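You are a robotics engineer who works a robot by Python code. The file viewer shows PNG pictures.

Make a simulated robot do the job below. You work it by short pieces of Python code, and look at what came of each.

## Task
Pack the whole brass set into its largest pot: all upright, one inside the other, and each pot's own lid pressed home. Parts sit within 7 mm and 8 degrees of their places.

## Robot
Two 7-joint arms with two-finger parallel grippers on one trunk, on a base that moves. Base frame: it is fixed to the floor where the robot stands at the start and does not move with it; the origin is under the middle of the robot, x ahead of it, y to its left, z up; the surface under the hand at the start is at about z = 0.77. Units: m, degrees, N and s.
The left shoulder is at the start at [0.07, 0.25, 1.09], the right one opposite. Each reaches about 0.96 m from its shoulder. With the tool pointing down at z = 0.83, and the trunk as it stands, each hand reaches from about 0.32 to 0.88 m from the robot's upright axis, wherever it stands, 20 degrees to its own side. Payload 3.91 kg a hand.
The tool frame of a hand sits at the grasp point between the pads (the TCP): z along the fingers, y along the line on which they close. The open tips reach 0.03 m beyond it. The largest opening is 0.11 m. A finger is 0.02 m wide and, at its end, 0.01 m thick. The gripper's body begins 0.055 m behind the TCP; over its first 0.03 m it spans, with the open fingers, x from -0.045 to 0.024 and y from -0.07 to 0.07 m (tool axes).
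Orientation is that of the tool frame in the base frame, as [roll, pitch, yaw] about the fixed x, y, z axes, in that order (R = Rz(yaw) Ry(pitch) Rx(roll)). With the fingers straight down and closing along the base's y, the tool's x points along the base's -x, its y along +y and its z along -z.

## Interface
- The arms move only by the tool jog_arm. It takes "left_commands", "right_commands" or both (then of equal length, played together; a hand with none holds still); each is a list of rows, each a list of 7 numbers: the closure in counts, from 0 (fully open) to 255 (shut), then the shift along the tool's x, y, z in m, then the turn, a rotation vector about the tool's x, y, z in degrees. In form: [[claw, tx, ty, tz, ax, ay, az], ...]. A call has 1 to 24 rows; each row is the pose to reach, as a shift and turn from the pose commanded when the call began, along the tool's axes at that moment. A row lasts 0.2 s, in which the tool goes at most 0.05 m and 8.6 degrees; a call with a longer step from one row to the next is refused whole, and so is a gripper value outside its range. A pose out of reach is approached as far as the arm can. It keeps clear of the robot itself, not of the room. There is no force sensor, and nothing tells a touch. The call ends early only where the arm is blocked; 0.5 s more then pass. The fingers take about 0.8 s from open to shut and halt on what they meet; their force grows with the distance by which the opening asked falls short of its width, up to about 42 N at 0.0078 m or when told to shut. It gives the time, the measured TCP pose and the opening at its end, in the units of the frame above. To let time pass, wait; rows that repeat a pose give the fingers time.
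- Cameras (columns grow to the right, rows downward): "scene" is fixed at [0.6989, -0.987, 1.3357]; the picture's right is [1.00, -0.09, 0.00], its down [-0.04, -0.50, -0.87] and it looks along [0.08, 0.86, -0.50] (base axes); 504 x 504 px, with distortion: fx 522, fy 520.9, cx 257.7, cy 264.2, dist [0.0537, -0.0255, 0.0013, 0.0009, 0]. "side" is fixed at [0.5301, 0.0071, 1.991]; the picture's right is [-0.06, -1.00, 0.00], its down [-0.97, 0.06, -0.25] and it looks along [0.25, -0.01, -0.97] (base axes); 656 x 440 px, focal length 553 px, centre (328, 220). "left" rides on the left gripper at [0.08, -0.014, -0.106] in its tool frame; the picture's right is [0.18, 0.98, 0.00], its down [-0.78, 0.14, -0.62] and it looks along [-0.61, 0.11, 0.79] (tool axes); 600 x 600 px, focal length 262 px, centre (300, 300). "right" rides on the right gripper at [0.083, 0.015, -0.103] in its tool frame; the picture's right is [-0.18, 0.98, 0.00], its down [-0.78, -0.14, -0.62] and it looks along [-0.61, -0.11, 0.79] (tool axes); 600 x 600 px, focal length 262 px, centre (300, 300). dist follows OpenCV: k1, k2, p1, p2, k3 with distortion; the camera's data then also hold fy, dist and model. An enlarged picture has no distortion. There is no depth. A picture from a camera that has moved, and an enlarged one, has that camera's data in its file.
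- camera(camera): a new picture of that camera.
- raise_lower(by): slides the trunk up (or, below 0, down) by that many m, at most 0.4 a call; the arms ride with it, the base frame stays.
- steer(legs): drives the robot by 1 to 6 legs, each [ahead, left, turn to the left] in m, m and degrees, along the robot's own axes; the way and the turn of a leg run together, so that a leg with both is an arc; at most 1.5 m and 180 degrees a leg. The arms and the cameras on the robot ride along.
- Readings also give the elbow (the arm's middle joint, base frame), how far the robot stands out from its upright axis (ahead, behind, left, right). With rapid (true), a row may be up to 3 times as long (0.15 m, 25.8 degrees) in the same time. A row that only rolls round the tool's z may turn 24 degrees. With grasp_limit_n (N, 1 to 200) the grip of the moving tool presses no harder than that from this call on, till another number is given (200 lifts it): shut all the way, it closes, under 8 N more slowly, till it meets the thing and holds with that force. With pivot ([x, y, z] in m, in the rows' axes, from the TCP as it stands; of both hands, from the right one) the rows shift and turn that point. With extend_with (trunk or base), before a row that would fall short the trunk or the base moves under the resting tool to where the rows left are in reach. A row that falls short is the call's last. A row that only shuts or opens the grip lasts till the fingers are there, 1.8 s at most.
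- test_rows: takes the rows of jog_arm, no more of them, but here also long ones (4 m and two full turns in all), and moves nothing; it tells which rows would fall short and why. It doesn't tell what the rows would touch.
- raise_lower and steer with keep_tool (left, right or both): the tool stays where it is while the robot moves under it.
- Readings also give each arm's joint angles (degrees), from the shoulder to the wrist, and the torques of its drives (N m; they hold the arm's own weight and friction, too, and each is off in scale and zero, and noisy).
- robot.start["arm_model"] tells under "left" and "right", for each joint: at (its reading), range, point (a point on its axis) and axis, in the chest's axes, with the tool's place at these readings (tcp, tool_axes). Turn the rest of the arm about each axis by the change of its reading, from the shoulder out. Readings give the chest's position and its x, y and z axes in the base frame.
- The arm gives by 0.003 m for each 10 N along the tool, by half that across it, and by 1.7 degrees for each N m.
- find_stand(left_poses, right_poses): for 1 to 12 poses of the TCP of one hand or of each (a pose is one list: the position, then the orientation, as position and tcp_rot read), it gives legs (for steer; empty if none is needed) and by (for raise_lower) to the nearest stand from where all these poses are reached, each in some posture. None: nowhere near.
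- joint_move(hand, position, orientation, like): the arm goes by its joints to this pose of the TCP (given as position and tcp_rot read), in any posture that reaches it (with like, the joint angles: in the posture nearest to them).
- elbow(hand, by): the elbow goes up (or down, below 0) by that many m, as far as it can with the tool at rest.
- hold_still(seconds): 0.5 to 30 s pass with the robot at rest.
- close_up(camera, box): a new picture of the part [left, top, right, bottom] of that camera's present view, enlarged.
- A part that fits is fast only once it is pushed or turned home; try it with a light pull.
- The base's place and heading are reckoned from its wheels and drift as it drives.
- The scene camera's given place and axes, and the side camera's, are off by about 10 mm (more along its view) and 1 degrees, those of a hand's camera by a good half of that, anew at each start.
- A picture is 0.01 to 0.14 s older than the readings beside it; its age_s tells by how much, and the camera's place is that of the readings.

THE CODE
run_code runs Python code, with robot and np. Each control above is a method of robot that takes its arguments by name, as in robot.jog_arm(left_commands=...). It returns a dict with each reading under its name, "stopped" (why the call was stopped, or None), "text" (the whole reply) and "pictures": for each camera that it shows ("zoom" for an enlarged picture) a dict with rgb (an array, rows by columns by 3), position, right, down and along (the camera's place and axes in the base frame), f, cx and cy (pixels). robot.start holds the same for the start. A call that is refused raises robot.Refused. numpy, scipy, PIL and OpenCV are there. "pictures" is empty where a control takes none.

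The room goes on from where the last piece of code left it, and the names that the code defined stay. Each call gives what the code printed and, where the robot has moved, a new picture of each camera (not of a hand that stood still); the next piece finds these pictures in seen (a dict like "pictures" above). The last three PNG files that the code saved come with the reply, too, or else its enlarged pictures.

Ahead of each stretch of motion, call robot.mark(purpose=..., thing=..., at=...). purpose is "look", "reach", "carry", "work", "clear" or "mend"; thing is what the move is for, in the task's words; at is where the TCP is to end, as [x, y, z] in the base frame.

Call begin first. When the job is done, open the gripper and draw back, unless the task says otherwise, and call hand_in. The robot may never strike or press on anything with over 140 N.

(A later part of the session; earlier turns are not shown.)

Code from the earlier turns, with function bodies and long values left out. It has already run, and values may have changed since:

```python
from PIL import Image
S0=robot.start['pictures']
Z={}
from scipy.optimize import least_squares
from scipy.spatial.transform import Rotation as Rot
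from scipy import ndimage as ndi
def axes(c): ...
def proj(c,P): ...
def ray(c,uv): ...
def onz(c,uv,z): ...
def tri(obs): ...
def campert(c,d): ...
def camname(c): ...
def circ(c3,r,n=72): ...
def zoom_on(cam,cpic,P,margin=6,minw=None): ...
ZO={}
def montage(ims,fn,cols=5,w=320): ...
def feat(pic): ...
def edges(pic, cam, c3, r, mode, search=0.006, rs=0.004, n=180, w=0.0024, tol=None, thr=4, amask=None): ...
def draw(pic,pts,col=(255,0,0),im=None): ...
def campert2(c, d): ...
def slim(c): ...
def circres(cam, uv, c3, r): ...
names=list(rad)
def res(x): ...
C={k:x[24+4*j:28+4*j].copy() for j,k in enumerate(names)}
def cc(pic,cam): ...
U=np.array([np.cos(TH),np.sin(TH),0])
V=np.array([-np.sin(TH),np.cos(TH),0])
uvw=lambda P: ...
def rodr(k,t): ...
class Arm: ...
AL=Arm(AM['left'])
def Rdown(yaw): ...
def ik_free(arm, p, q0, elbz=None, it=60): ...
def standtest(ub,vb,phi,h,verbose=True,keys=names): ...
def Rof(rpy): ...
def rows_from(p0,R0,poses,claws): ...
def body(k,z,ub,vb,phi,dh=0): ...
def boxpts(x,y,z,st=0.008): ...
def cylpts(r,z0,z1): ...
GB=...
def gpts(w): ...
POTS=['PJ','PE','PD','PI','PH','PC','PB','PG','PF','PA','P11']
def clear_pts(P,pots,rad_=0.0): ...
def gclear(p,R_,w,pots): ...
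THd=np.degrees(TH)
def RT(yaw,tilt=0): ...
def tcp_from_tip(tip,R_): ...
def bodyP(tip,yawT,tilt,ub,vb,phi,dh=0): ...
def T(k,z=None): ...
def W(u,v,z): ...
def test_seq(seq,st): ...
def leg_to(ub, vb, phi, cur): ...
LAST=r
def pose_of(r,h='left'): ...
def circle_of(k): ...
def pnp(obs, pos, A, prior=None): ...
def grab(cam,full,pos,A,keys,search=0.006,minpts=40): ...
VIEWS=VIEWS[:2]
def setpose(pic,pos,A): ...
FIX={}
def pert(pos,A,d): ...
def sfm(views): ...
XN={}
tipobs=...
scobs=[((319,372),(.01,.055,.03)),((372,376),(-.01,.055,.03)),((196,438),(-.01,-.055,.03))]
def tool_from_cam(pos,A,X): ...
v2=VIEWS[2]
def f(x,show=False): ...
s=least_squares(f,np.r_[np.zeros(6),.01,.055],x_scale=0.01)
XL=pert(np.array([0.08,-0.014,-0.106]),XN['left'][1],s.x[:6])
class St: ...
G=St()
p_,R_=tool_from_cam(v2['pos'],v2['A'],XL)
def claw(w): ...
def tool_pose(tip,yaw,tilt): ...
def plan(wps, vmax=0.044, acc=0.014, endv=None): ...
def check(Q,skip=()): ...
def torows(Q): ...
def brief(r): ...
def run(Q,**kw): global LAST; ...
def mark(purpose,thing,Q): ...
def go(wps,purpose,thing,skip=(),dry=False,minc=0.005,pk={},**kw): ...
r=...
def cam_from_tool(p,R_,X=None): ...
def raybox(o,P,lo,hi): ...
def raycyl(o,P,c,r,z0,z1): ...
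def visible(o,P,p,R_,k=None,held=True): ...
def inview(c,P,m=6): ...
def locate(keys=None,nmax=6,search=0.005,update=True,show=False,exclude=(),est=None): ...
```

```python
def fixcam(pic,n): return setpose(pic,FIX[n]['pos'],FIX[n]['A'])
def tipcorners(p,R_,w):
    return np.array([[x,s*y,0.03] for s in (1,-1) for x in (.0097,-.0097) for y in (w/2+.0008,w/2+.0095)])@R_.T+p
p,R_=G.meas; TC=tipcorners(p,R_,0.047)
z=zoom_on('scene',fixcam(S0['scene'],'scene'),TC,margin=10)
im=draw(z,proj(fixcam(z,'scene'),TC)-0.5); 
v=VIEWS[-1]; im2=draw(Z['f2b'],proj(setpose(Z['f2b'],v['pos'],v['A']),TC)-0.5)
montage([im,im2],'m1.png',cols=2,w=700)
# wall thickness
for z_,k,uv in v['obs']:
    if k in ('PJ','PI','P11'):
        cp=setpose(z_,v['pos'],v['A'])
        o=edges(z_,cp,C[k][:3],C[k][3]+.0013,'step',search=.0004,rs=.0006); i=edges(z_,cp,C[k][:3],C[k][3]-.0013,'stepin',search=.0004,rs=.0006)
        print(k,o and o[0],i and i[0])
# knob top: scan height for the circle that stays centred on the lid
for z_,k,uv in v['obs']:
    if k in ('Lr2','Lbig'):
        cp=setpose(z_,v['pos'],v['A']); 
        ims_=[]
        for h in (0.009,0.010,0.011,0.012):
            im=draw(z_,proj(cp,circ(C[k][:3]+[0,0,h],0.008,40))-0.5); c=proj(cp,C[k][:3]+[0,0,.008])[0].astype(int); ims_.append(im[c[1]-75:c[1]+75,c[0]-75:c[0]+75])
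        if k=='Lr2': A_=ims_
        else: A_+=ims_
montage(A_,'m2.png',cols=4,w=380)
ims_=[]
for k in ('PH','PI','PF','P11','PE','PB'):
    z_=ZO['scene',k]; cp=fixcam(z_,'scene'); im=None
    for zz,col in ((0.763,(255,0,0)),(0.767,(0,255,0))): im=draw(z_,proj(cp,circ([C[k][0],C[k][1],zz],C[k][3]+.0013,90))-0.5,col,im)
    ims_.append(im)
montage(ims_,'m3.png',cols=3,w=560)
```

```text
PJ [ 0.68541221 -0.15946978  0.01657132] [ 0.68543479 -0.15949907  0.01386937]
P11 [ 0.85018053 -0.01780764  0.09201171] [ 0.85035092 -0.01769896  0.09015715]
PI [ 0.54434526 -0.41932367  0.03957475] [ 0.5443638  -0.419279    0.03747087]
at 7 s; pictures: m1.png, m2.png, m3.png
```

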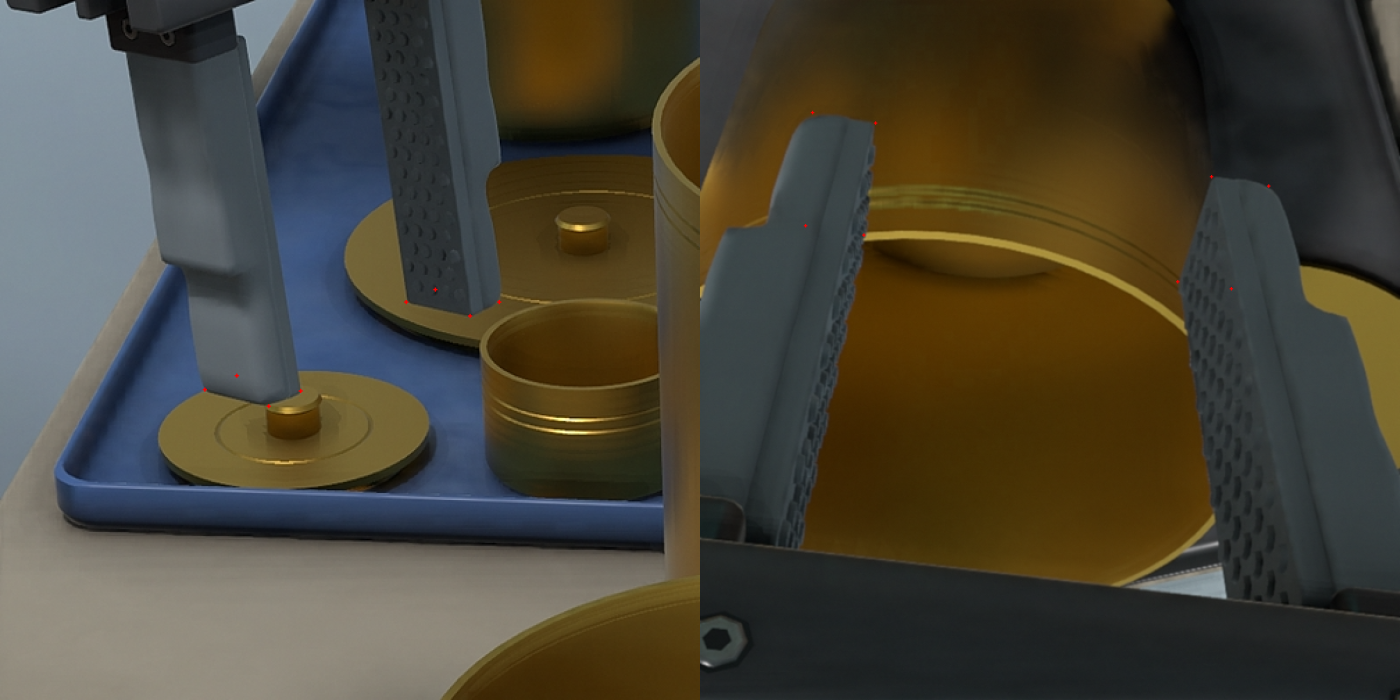

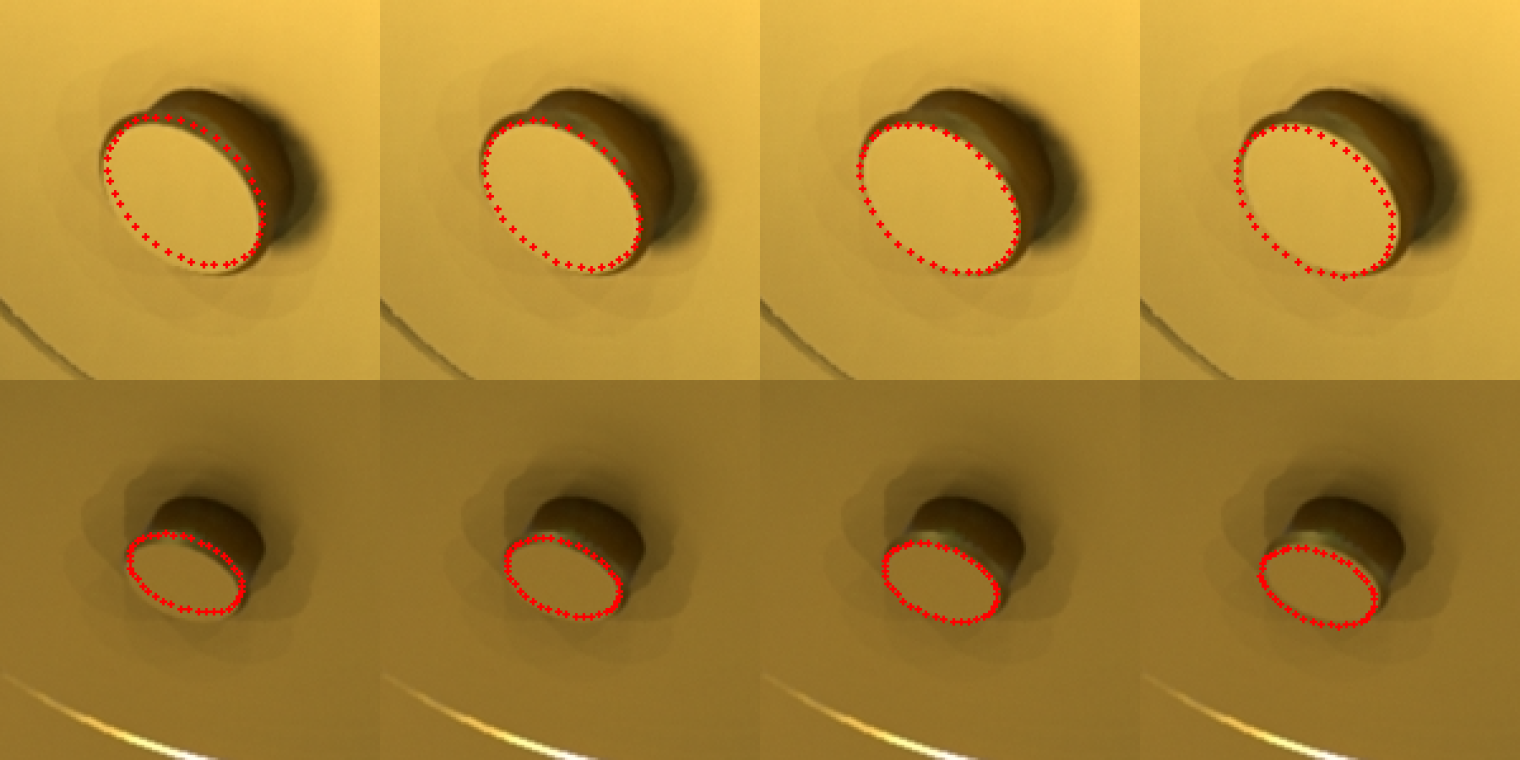

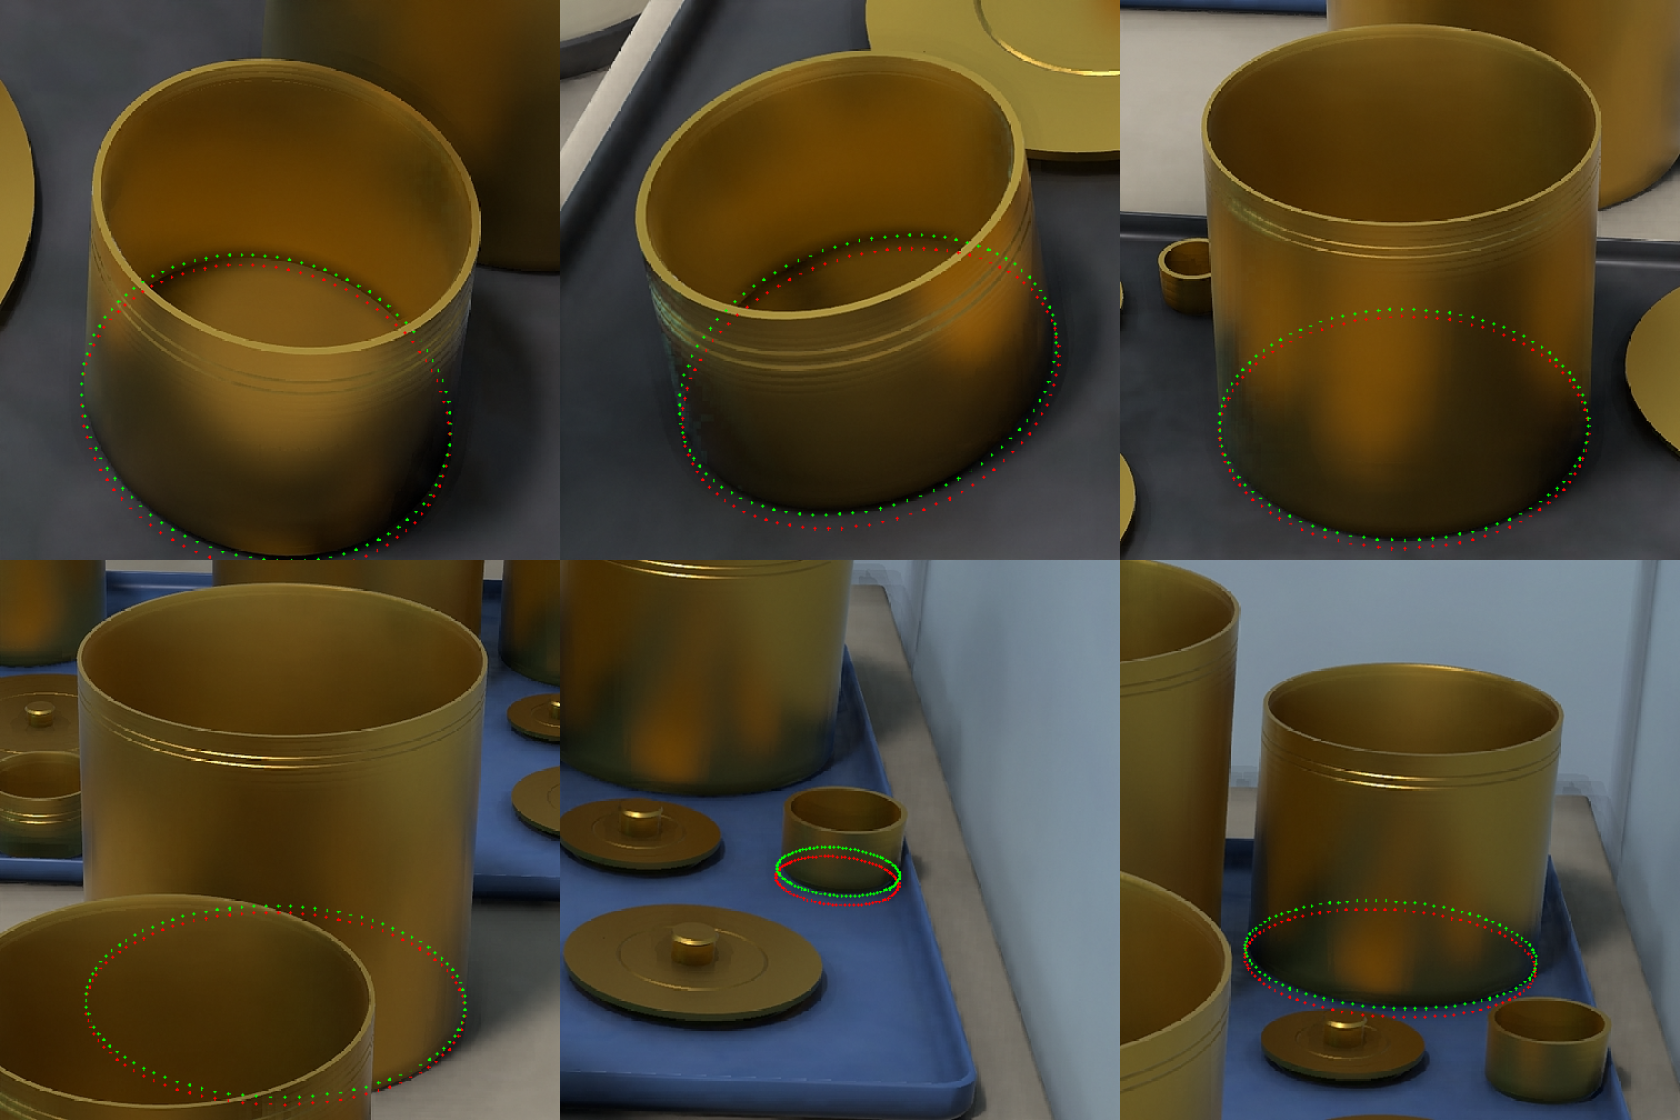

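```python
FLOOR=0.7675
r=go([dict(tip=T('PJ',C['PJ'][2]-0.0048),w=0.044)],'reach','smallest brass pot',skip=('PJ',),pk=dict(vmax=0.035,acc=0.010))
locate(show=False);
```

```text
8 rows; clearance ((np.float64(0.015), 'PF', 5), (9,))
t 9.5 stopped None pos [0.6783, -0.1545, 0.8212] [179.9, 6.6, 133.0] w 0.0448 
 q [78.9, 29.9, -101.8, 110.5, 67.8, -75.3, 71.3] elbow [0.745 0.358 1.098] 
 tau [20.6, 1.2, 7.73, 1.99, -0.16, -0.05, -0.03]
locate {'PJ': (180, 0.37), 'Lr1': (144, 0.2), 'Lr2': (82, 0.2)} 
 tip [ 0.6854 -0.1569  0.7835] err mm [-0.1  2.6 -0.3] rot [ 0.38  0.22 -0.19] sig [0.09 0.1  0.08] world-read [ 4.7  0.1 -7.9]
at 10 s; pictures: scene, left, side, 136_zoom.png, 137_zoom.png, 138_zoom.png
```

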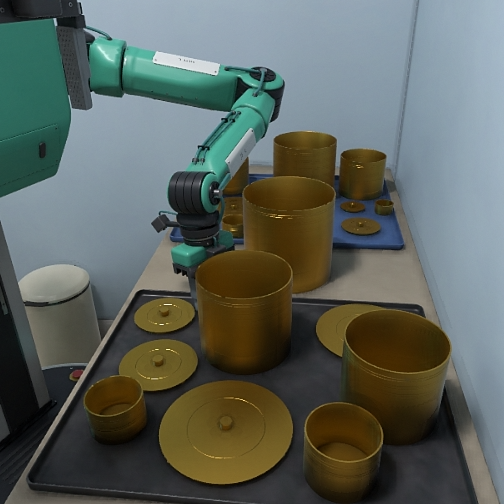

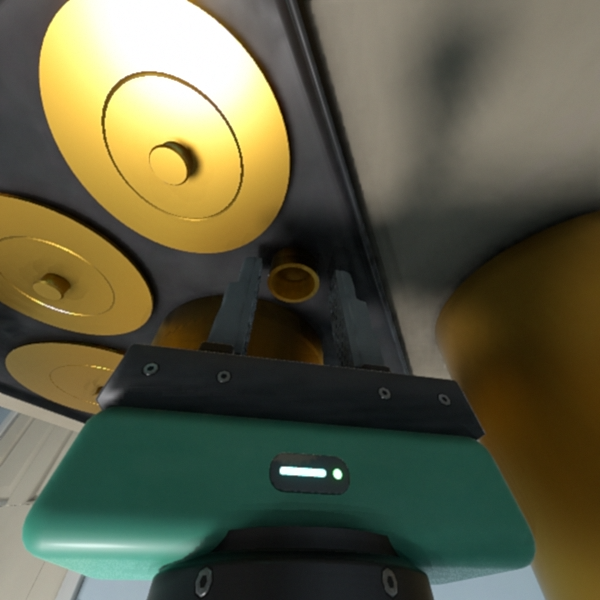

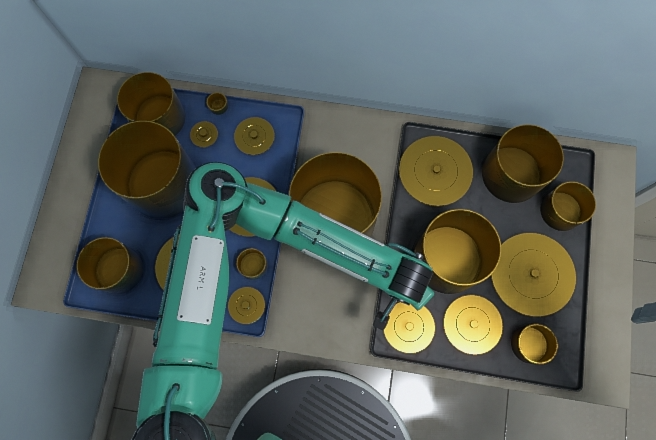

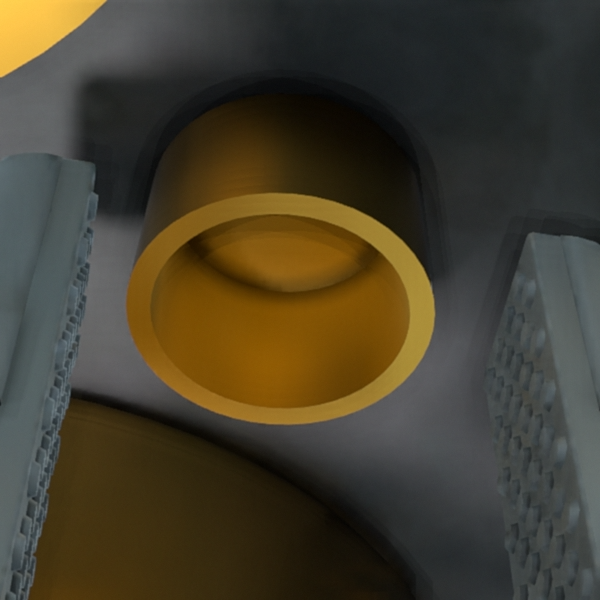

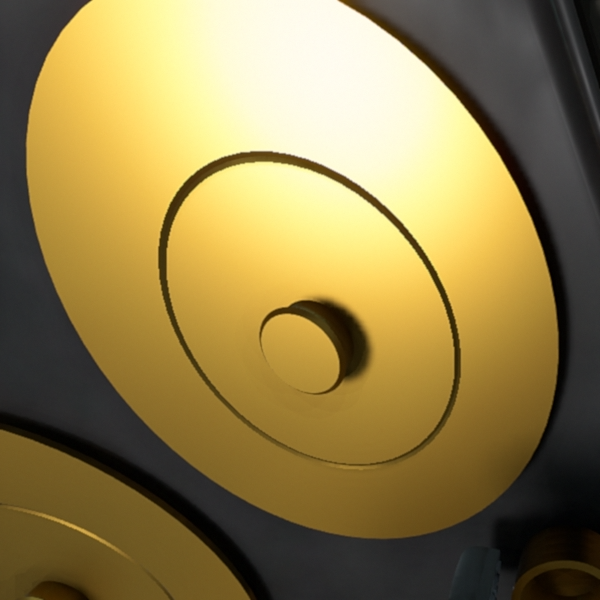

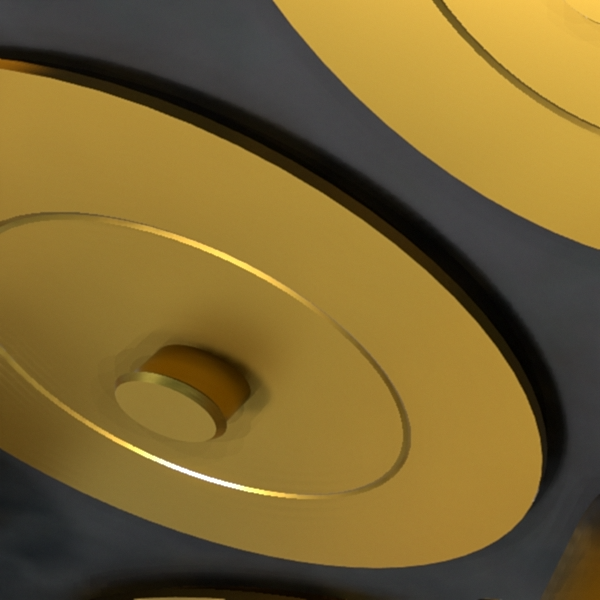

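```python
zs=robot.close_up(camera='side',box=[360,190,540,340])['pictures']['zoom']
zc=robot.close_up(camera='scene',box=[140,190,330,380])['pictures']['zoom']
g=onz(fixcam(S0['side'],'side'),(461,249),C['PF'][2])[0]; print(g, C['PF'])
for z_,n in ((zs,'side'),(zc,'scene')):
    o=edges(z_,fixcam(z_,n),g,C['PF'][3],'ridge',search=0.008,rs=0.001); print(n,o[0],len(o[1]))
p,R_=G.meas
print('PF centre in tool frame',R_.T@(np.r_[o[0][:2],C['PF'][2]]-p),'old',R_.T@(C['PF'][:3]-p))
im=draw(zc,proj(fixcam(zc,'scene'),GB[::3]@R_.T+p)); im2=draw(zs,proj(fixcam(zs,'side'),circ(C['PF'][:3],C['PF'][3])))
Image.fromarray(zc['rgb']).resize((1008,1008)).save('m1.png'); Image.fromarray(im).resize((1008,1008)).save('m2.png'); Image.fromarray(im2).resize((1312,880)).save('m3.png')
```

```text
[ 0.73491008 -0.26134074  0.9128114 ] [ 0.76897369 -0.25743424  0.9128114   0.07610098]
side [ 0.7395152  -0.26441234  0.07611911] 177
scene [ 0.73959287 -0.26461982  0.07604707] 80
PF centre in tool frame [-0.13006502 -0.03268306 -0.08522571] old [-0.14453998 -0.00618005 -0.08351361]
at 10 s; pictures: m1.png, m2.png, m3.png
```

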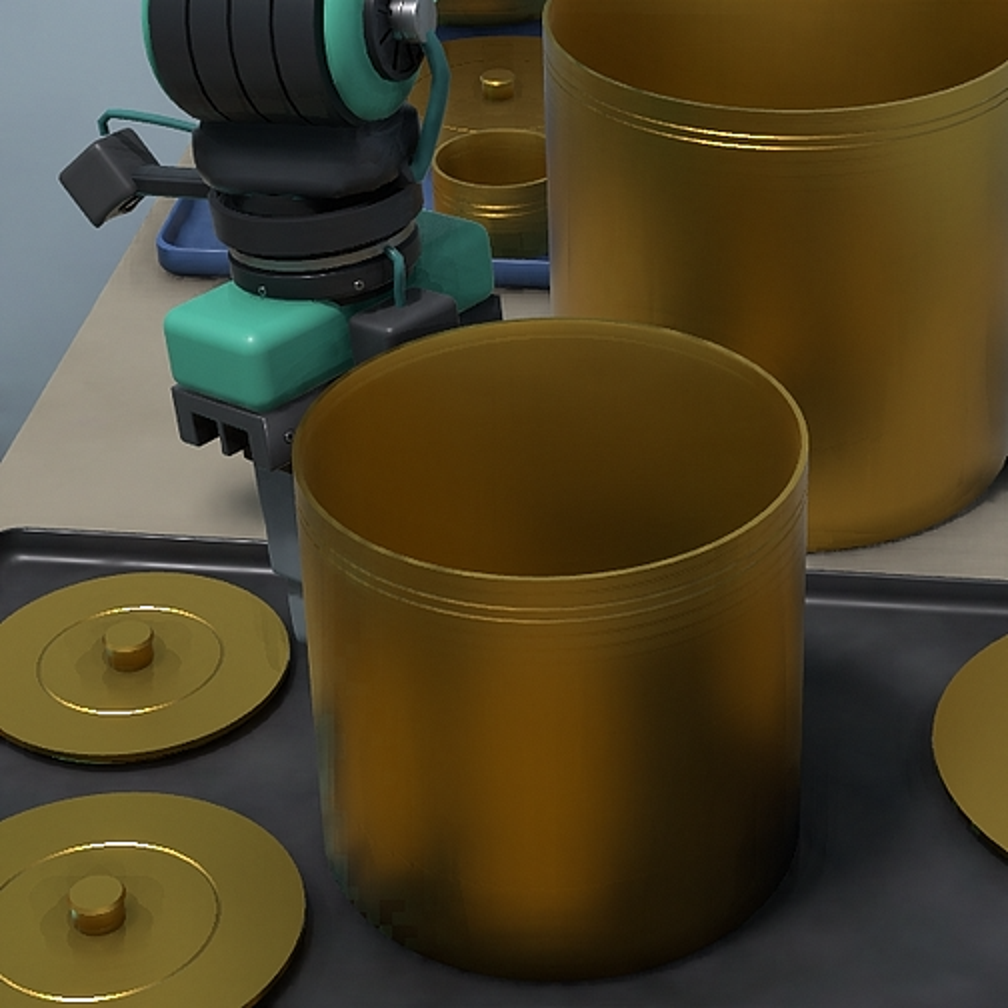

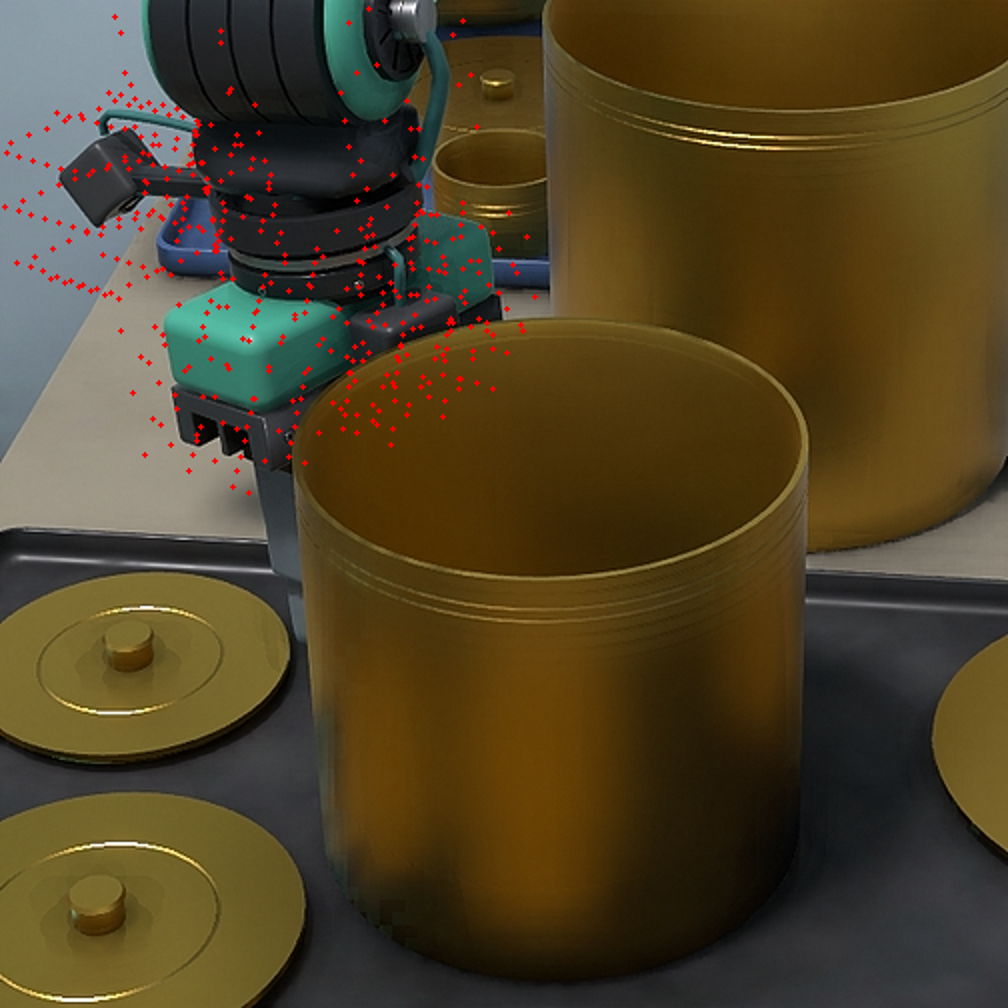

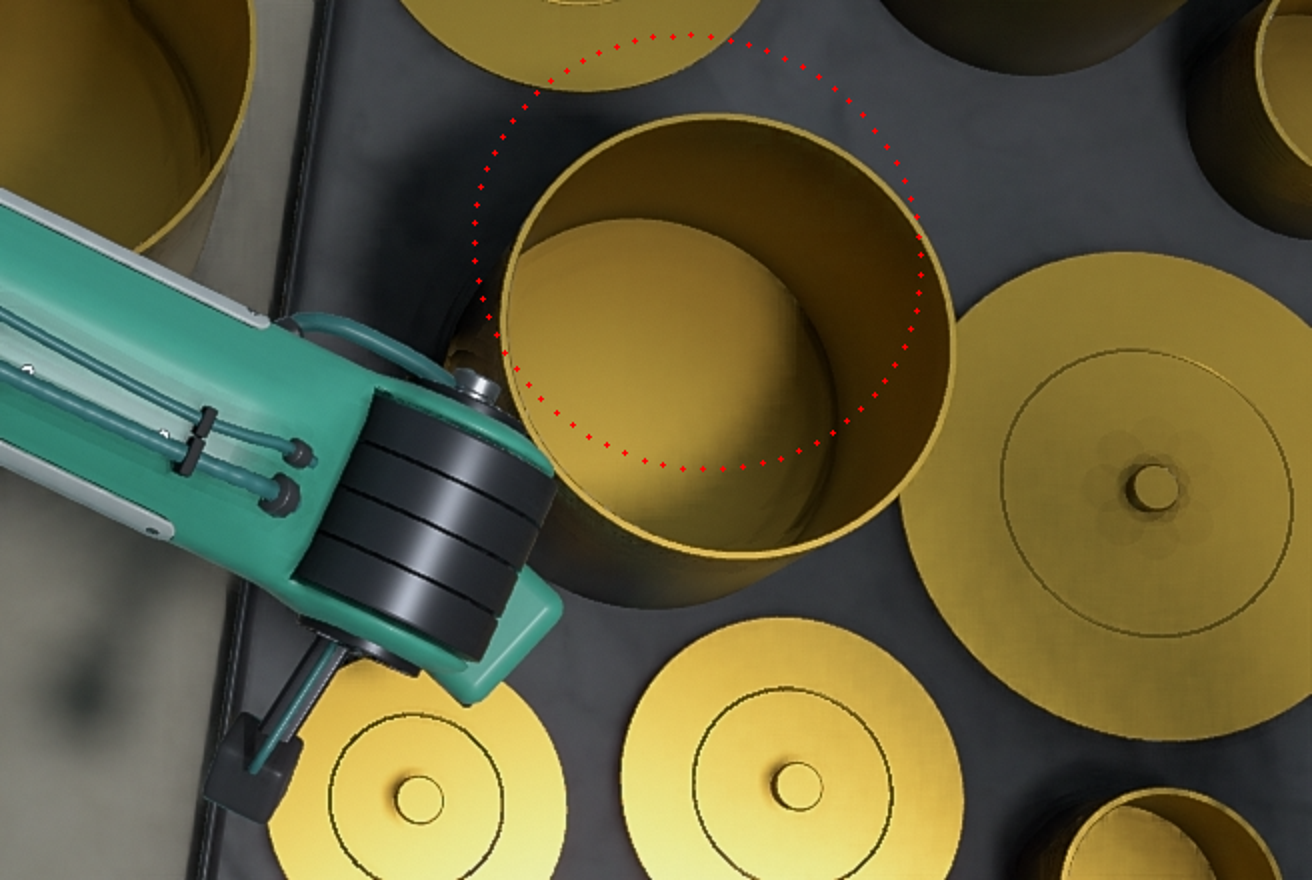

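```python
C['PF'][:2]=[0.7395,-0.2645]
def shut(tip=None,force=20,purpose='reach',thing=''):
    Q=[]
    t=G.tip if tip is None else np.array(tip)
    if np.linalg.norm(t-G.tip)>0.0004: Q.append(np.r_[t,G.yaw,G.tilt,G.w])
    Q.append(np.r_[t,G.yaw,G.tilt,0.0]); Q=np.array(Q)
    mark(purpose,thing,Q); return run(Q,grasp_limit_n=force)
print(gclear(*tool_pose(T('PJ',0.7838),145,7),0.044,[k for k in POTS if k!='PJ']))
r=shut(T('PJ',0.7838)+[0,0.0005,0],12,thing='smallest brass pot')
locate(keys=['Lr1','Lr2']);
v=VIEWS[-1]; z=robot.close_up(camera='left',box=[240,225,350,335])['pictures']['zoom']
o=edges(z,setpose(z,v['pos'],v['A']),C['PJ'][:3],C['PJ'][3],'ridge',search=0.003,rs=0.0005); print(o[0],len(o[1]),o[0][:2]-G.tip[:2])
Image.fromarray(draw(z,o[1])).save('m1.png')
```

```text
(np.float64(0.0006642221297636377), 'PF')
t 10.8 stopped None pos [0.6791, -0.1568, 0.8211] [-179.8, 6.5, 132.9] w 0.0324 
 q [78.8, 29.6, -101.5, 110.1, 68.1, -75.3, 71.2] elbow [0.745 0.358 1.098] 
 tau [20.93, 0.52, 8.22, 1.87, -0.12, -0.15, -0.07]
locate {'Lr1': (145, 0.23), 'Lr2': (81, 0.21)} 
 tip [ 0.6851 -0.16    0.7842] err mm [-0.3 -1.   0.4] rot [ 0.27  0.31 -0.15] sig [0.14 0.13 0.14] world-read [ 3.7 -0.7 -7.1]
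[ 0.68503723 -0.16000073  0.01523913] 142 [-8.42720979e-05  3.11337864e-05]
at 11 s; pictures: scene, left, side, m1.png
```

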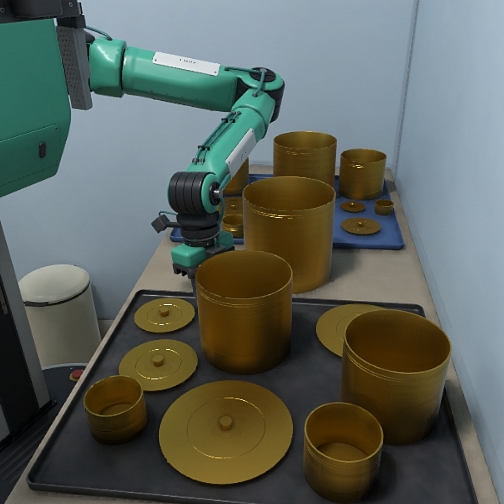

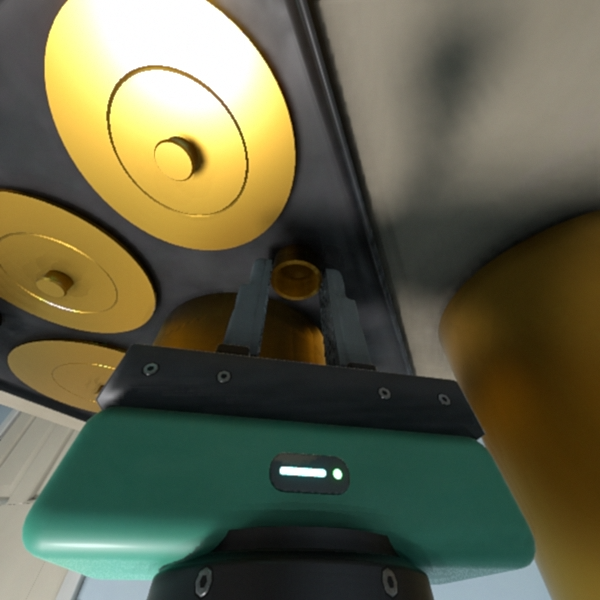

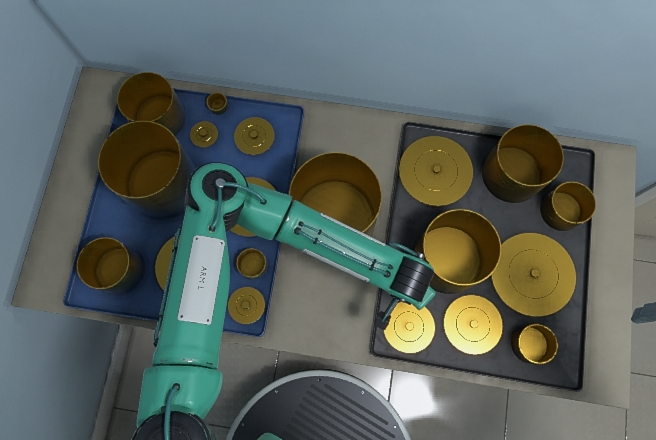

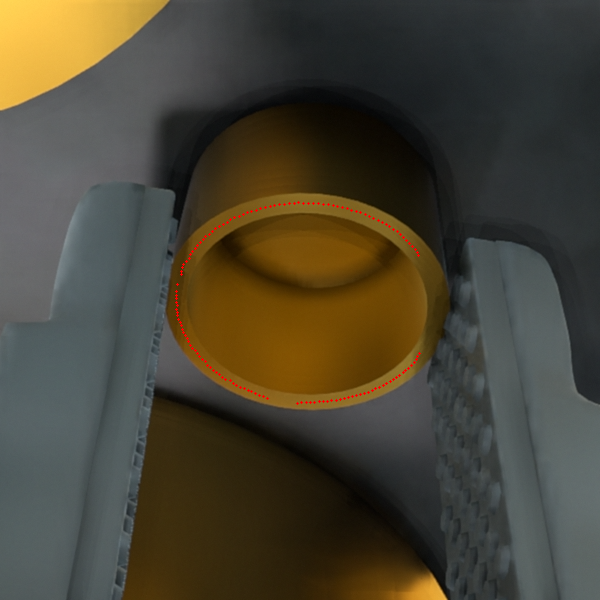

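```python
G.static.remove('PJ'); G.pots.remove('PJ'); G.held=(0.0166,0.0168)
t0=G.tip.copy()
wps=[dict(tip=t0+[-0.005,0.008,0.03],r=0.02,v=0.02),dict(tip=t0+[-0.008,0.012,0.215],r=0.06),
     dict(tip=W(0.95,0.33,1.0),yaw=190,r=0.08),dict(tip=T('PE',0.93)-0.012*U-0.012*V,yaw=195,r=0.05),dict(tip=T('PE',0.824)-0.004*U,v=0.03)]
Q=go(wps,'carry','smallest brass pot',dry=True)
for q in Q[:6]: print(gclear(*tool_pose(q[:3],q[3],q[4]),0.033,G.pots))
print(check(Q[8:],()) if 0 else [round(gclear(*tool_pose(q[:3],q[3],q[4]),0.033,G.pots)[0],3) for q in Q])
```

```text
29 rows; clearance ((np.float64(0.0004), 'PF', 0), (np.float64(0.0134), 'PE', 29))
(np.float64(0.0030223331920962867), 'PF')
(np.float64(0.007687685776373189), 'PF')
(np.float64(0.013596371472248093), 'PF')
(np.float64(0.033073164025228134), 'PF')
(np.float64(0.036440699659176415), 'PF')
(np.float64(0.041192449504558665), 'PF')
[np.float64(0.003), np.float64(0.008), np.float64(0.014), np.float64(0.033), np.float64(0.036), np.float64(0.041), np.float64(0.063), np.float64(0.087), np.float64(0.075), np.float64(0.059), np.float64(0.053), np.float64(0.053), np.float64(0.053), np.float64(0.053), np.float64(0.053), np.float64(0.054), np.float64(0.054), np.float64(0.064), np.float64(0.086), np.float64(0.114), np.float64(0.098), np.float64(0.076), np.float64(0.055), np.float64(0.04), np.float64(0.028), np.float64(0.023), np.float64(0.021), np.float64(0.019), np.float64(0.018)]
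at 11 s; pictures: none, as the robot has not moved
```

```python
r=go(wps,'carry','smallest brass pot',minc=0.0,pk=dict(vmax=0.048,acc=0.021))
locate(show=True);
```

```text
25 rows; clearance ((np.float64(0.0004), 'PF', 0), (np.float64(0.0134), 'PE', 25))
t 16.7 stopped None pos [1.1313, 0.2503, 0.8719] [179.9, 7.2, -176.8] w 0.0323 
 q [79.8, 61.2, -91.3, 56.1, 87.7, -72.6, 32.5] elbow [0.671 0.559 1.136] 
 tau [20.04, 3.72, 6.99, -0.48, -0.16, -0.05, -0.07]
t 17.4 stopped None pos [1.1315, 0.2512, 0.8581] [179.8, 7.0, -176.8] w 0.0323 
 q [78.5, 60.7, -91.1, 55.1, 87.8, -71.5, 32.0] elbow [0.671 0.557 1.129] 
 tau [20.05, 4.9, 7.2, -1.13, -0.08, 0.02, -0.09]
locate {'Ld': (180, 0.4), 'Lc': (110, 0.22), 'PE': (88, 0.51)} 
 tip [1.1418 0.2503 0.8232] err mm [-0.6  2.  -0.8] rot [ 0.11 -0.19  0.04] sig [0.17 0.3  0.19] world-read [ 6.5 -1.2 -5.1]
at 17 s; pictures: scene, left, side, m1.png
```

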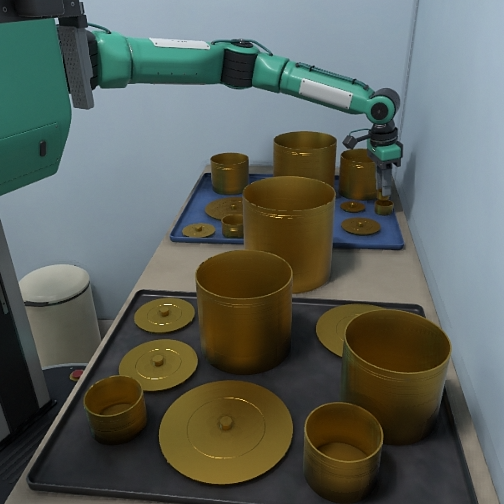

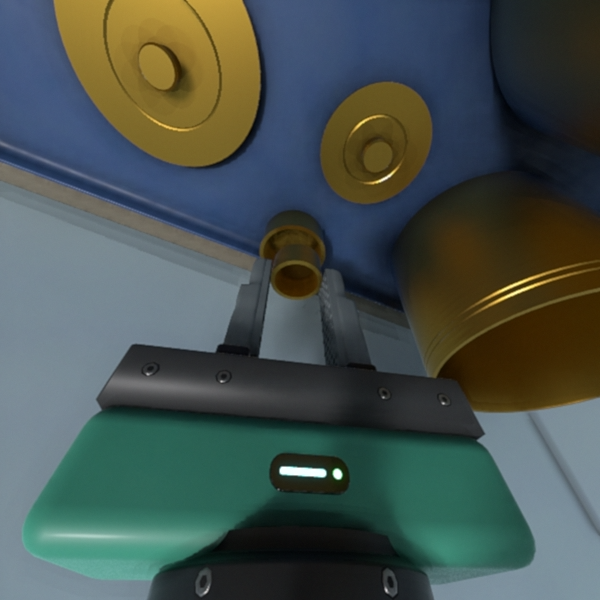

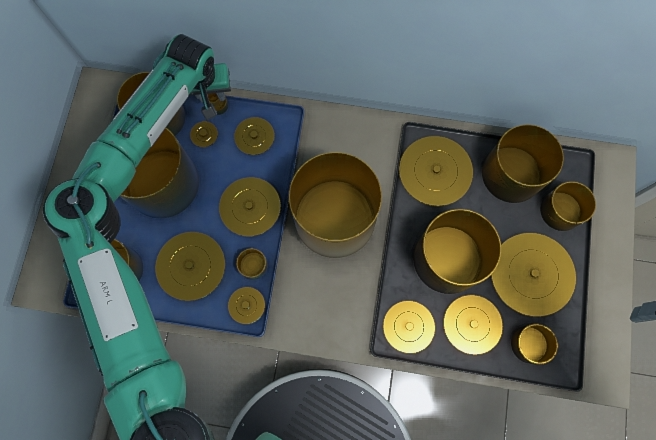

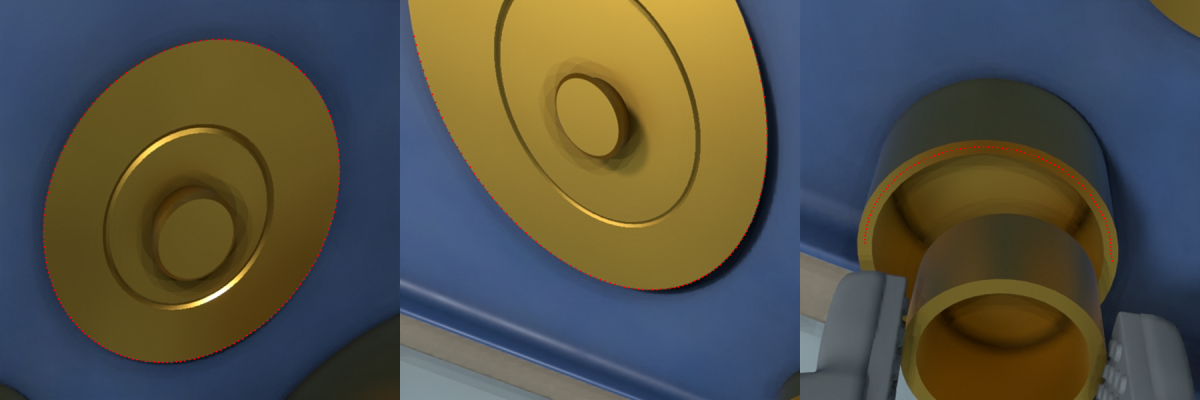

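```python
def fit_tilted(pic,cam,c3,r,mode,search=0.003,amask=None):
    o=edges(pic,cam,c3,r,mode,search=search,rs=0.0006,amask=amask)
    if o is None: return None
    uv=o[1]; d=ray(cam,uv); o0=cam['position']
    def f(x):
        n=np.array([x[3],x[4],1.]); n/=np.linalg.norm(n); t=((x[:3]-o0)@n)/(d@n); P=o0+d*t[:,None]
        return (np.linalg.norm(P-x[:3],axis=1)-r)/0.0001
    s=least_squares(f,np.r_[o[0][:2],c3[2],0,0],x_scale=[.001]*3+[.01]*2,loss='soft_l1')
    return s.x[:3],np.degrees(s.x[3:]),len(uv),np.r_[o[0]]
v=VIEWS[-1]; z=robot.close_up(camera='left',box=[240,205,350,315])['pictures']['zoom']
o=fit_tilted(z,setpose(z,v['pos'],v['A']),G.tip+[0,0,.0044],0.0152,'ridge'); print(o, o[0]-G.tip)
assert np.linalg.norm(o[3][:2]-G.tip[:2])<0.0012
r=go([dict(tip=T('PE',0.817),r=0.004,v=0.012),dict(tip=T('PE',0.7960),v=0.012)],'carry','smallest brass pot',skip=('PE',))
locate(keys=['Ld','Lc']);
z=robot.close_up(camera='left',box=[240,215,350,325])['pictures']['zoom']; Image.fromarray(z['rgb']).save('m1.png')
```

```text
(array([1.14193894, 0.25019912, 0.82729478]), array([-0.95071451, -0.56414403]), 147, array([1.14169256, 0.25020029, 0.01531647])) [ 1.61555644e-04 -5.10294605e-05  4.09889473e-03]
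3 rows; clearance ((np.float64(0.0127), 'PB', 3), (np.float64(0.0388), 'back', 3))
t 18.4 stopped None pos [1.1362, 0.248, 0.8321] [179.8, 7.0, -176.8] w 0.0323 
 q [77.3, 58.5, -93.5, 51.7, 90.0, -68.4, 30.7] elbow [0.679 0.546 1.122] 
 tau [20.25, 5.04, 6.64, -0.6, -0.13, 0.01, -0.05]
locate {'Ld': (180, 0.42), 'Lc': (103, 0.23)} 
 tip [1.146  0.2478 0.7967] err mm [-0.3  0.5  0.7] rot [ 0.14 -0.22  0.08] sig [0.16 0.25 0.15] world-read [ 6.  -0.4 -5.7]
at 18 s; pictures: scene, left, side, m1.png
```

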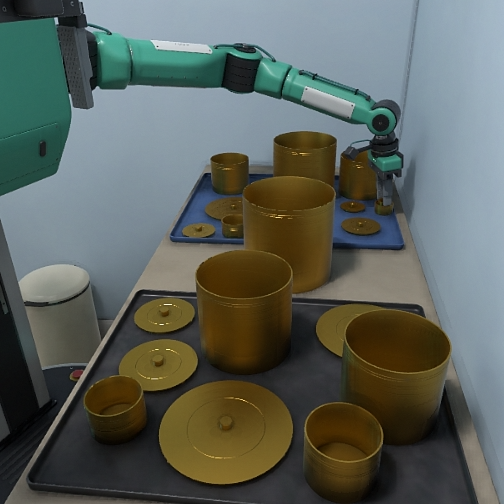

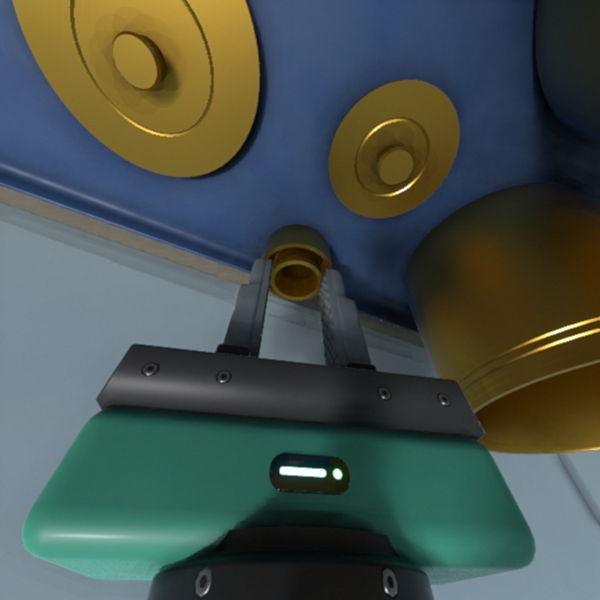

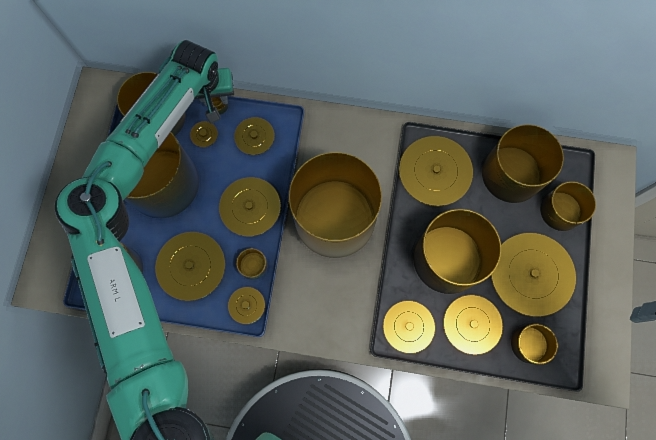

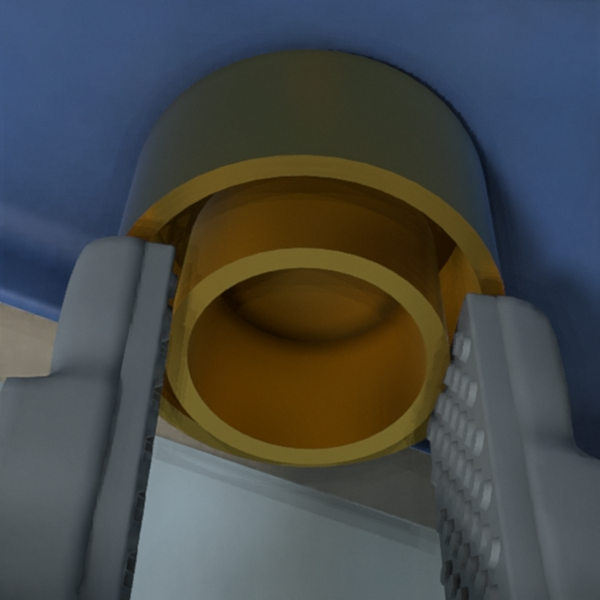

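```python
def setw(w,purpose,thing,tip=None,**kw):
    Q=np.array([np.r_[G.tip if tip is None else tip,G.yaw,G.tilt,w]]); mark(purpose,thing,Q); return run(Q,**kw)
r=setw(0.058,'clear','smallest brass pot'); G.held=None
r=go([dict(tip=T('PE',0.7888),v=0.012)],'reach','second brass pot',skip=('PE',))
locate(keys=['Ld','Lc','PE']);
v=VIEWS[-1]; z=robot.close_up(camera='left',box=[240,215,350,325])['pictures']['zoom']; cp=setpose(z,v['pos'],v['A'])
print(fit_tilted(z,cp,T('PE',0.7915),0.0152,'ridge',search=0.004)); print(fit_tilted(z,cp,T('PE'),0.0227,'ridge'),C['PE'])
Image.fromarray(z['rgb']).save('m1.png')
```

```text
t 19.0 stopped None pos [1.1367, 0.2481, 0.8326] [179.8, 6.9, -176.8] w 0.058 
 q [77.3, 58.5, -93.5, 51.4, 90.1, -68.5, 30.6] elbow [0.679 0.546 1.122] 
 tau [20.93, 4.77, 6.55, -0.72, -0.15, 0.0, -0.04]
2 rows; clearance ((np.float64(0.0121), 'PB', 0), (9,))
t 19.9 stopped None pos [1.1362, 0.2484, 0.8243] [179.8, 6.9, -176.8] w 0.058 
 q [76.5, 57.9, -93.3, 50.5, 90.2, -67.8, 30.2] elbow [0.68  0.541 1.119] 
 tau [20.83, 5.49, 6.22, -0.79, -0.16, -0.13, -0.02]
locate {'Ld': (180, 0.42), 'PE': (180, 0.33), 'Lc': (100, 0.32)} 
 tip [1.1472 0.2474 0.7885] err mm [ 0.9  0.1 -0.3] rot [0.13 0.19 0.1 ] sig [0.11 0.07 0.04] world-read [ 7.5 -1.2 -6. ]
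(array([1.14617652, 0.24805071, 0.79196306]), array([-0.02430161, -0.01560028]), 180, array([1.14657261, 0.24813177, 0.01525911]))
(array([1.14618925, 0.2473073 , 0.79396177]), array([ 0.12695538, -0.12237677]), 180, array([1.14629104, 0.24733865, 0.02270639])) [1.14628293 0.24735826 0.79383305 0.02268941]
at 20 s; pictures: scene, left, side, m1.png
```

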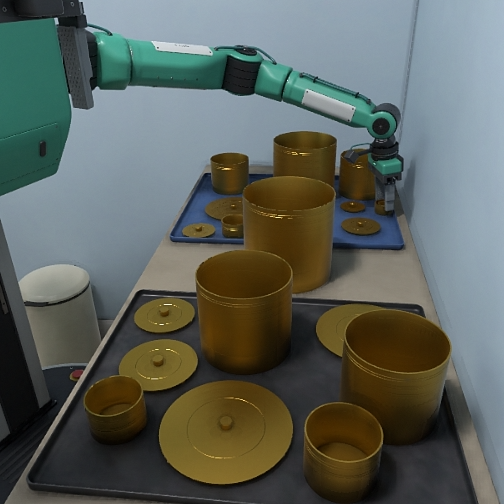

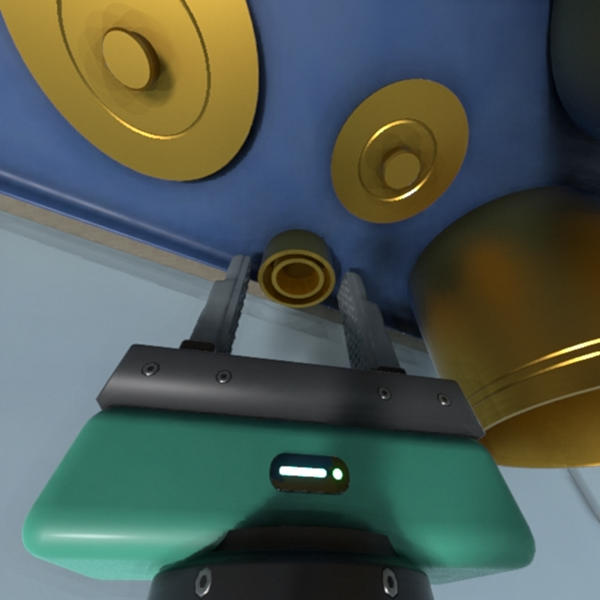

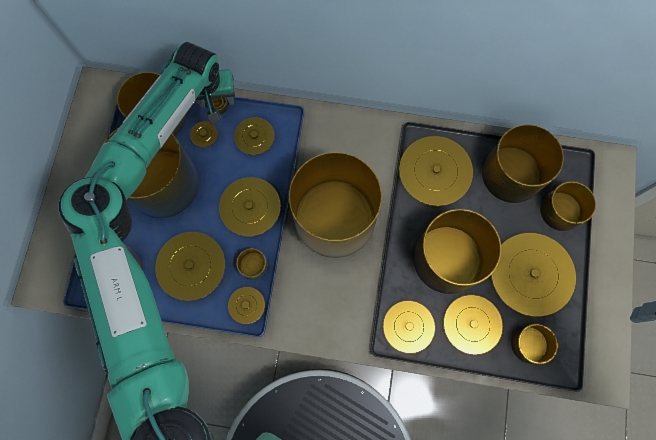

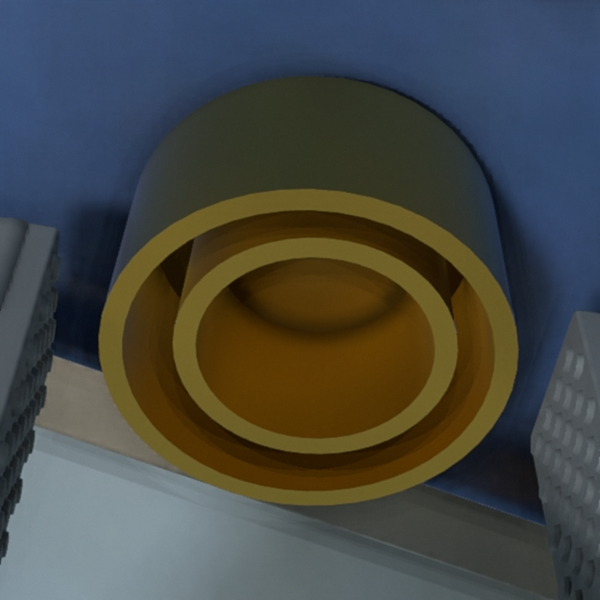

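```python
def chest(r):
    return np.array(r['chest position']),np.array(r['chest axes']).T
def simarm(Q,r=None,start=None):
    r=r or LAST; cp,cR=chest(r); q=np.radians(r['left_joint angles']); P0,R0,_,_=AL.fk(q)
    s=start if start is not None else np.r_[G.tip,G.yaw,G.tilt]
    pw,Rw=tool_pose(s[:3],s[3],s[4]); Rm=R0@Rw.T   # world -> chest
    out=[]
    for row in Q:
        p,R_=tool_pose(row[:3],row[3],row[4]); pt=P0+Rm@(p-pw); Rt=Rm@R_
        for it in range(12):
            P,Rq,pts,ax=AL.fk(q); e=np.r_[pt-P,Rot.from_matrix(Rt@Rq.T).as_rotvec()]; J=AL.jac(P,pts,ax)
            q=q+(0.3 if it<8 else 1)*J.T@np.linalg.solve(J@J.T+1e-5*np.eye(6),e)
        pts=(AL.fk(q)[2]-P0)@Rm+pw; out.append((np.degrees(q),pts))
    return out
def armcheck(Q,r=None,start=None):
    o=simarm(Q,r,start); best=(9,)
    for i,(q,pts) in enumerate(o):
        for a,b,rr in ((1,3,0.06),(3,5,0.05)):
            c=clear_pts(np.linspace(pts[a],pts[b],20),G.pots,rr)
            if c[0]<best[0]: best=(round(float(c[0]),3),c[1],i,a)
    qs=np.array([q for q,_ in o]); mg=np.minimum(qs-np.degrees(AL.rng[:,0]),np.degrees(AL.rng[:,1])-qs).min(0)
    print('arm clearance',best,'end q',np.round(o[-1][0]),'elbow',uvw(o[-1][1][3])[0],'limit margins',np.round(mg))
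r=shut(T('PE',0.7890),12,thing='second brass pot')
G.static.remove('PE'); G.pots.remove('PE'); G.held=(0.024,0.0215)
t0=G.tip.copy()
wps=[dict(tip=t0+[0,0,0.07]-0.01*U-0.012*V,r=0.04,v=0.03),dict(tip=W(0.96,0.375,0.865),r=0.06),dict(tip=W(0.78,0.37,0.865),r=0.06),dict(tip=T('PD',0.86),r=0.02),dict(tip=T('PD',0.8385),v=0.02)]
Q=go(wps,'carry','second brass pot',dry=True); armcheck(Q)
```

```text
t 21.2 stopped None pos [1.1357, 0.2483, 0.8248] [180.0, 6.5, -176.9] w 0.0471 
 q [76.5, 57.8, -93.2, 50.4, 90.3, -68.2, 30.1] elbow [0.68  0.541 1.119] 
 tau [20.81, 4.74, 6.38, -0.92, 0.0, -0.02, -0.11]
18 rows; clearance ((np.float64(0.0124), 'PB', 0), (np.float64(0.0122), 'PD', 18))
arm clearance (0.032, 'back', 0, 3) end q [ 79.  83. -99. 136.  67. -77.  93.] elbow [0.568 0.665 1.145] limit margins [86. 62. 48.  8. 74. 36. 79.]
at 21 s; pictures: scene, left, side
```

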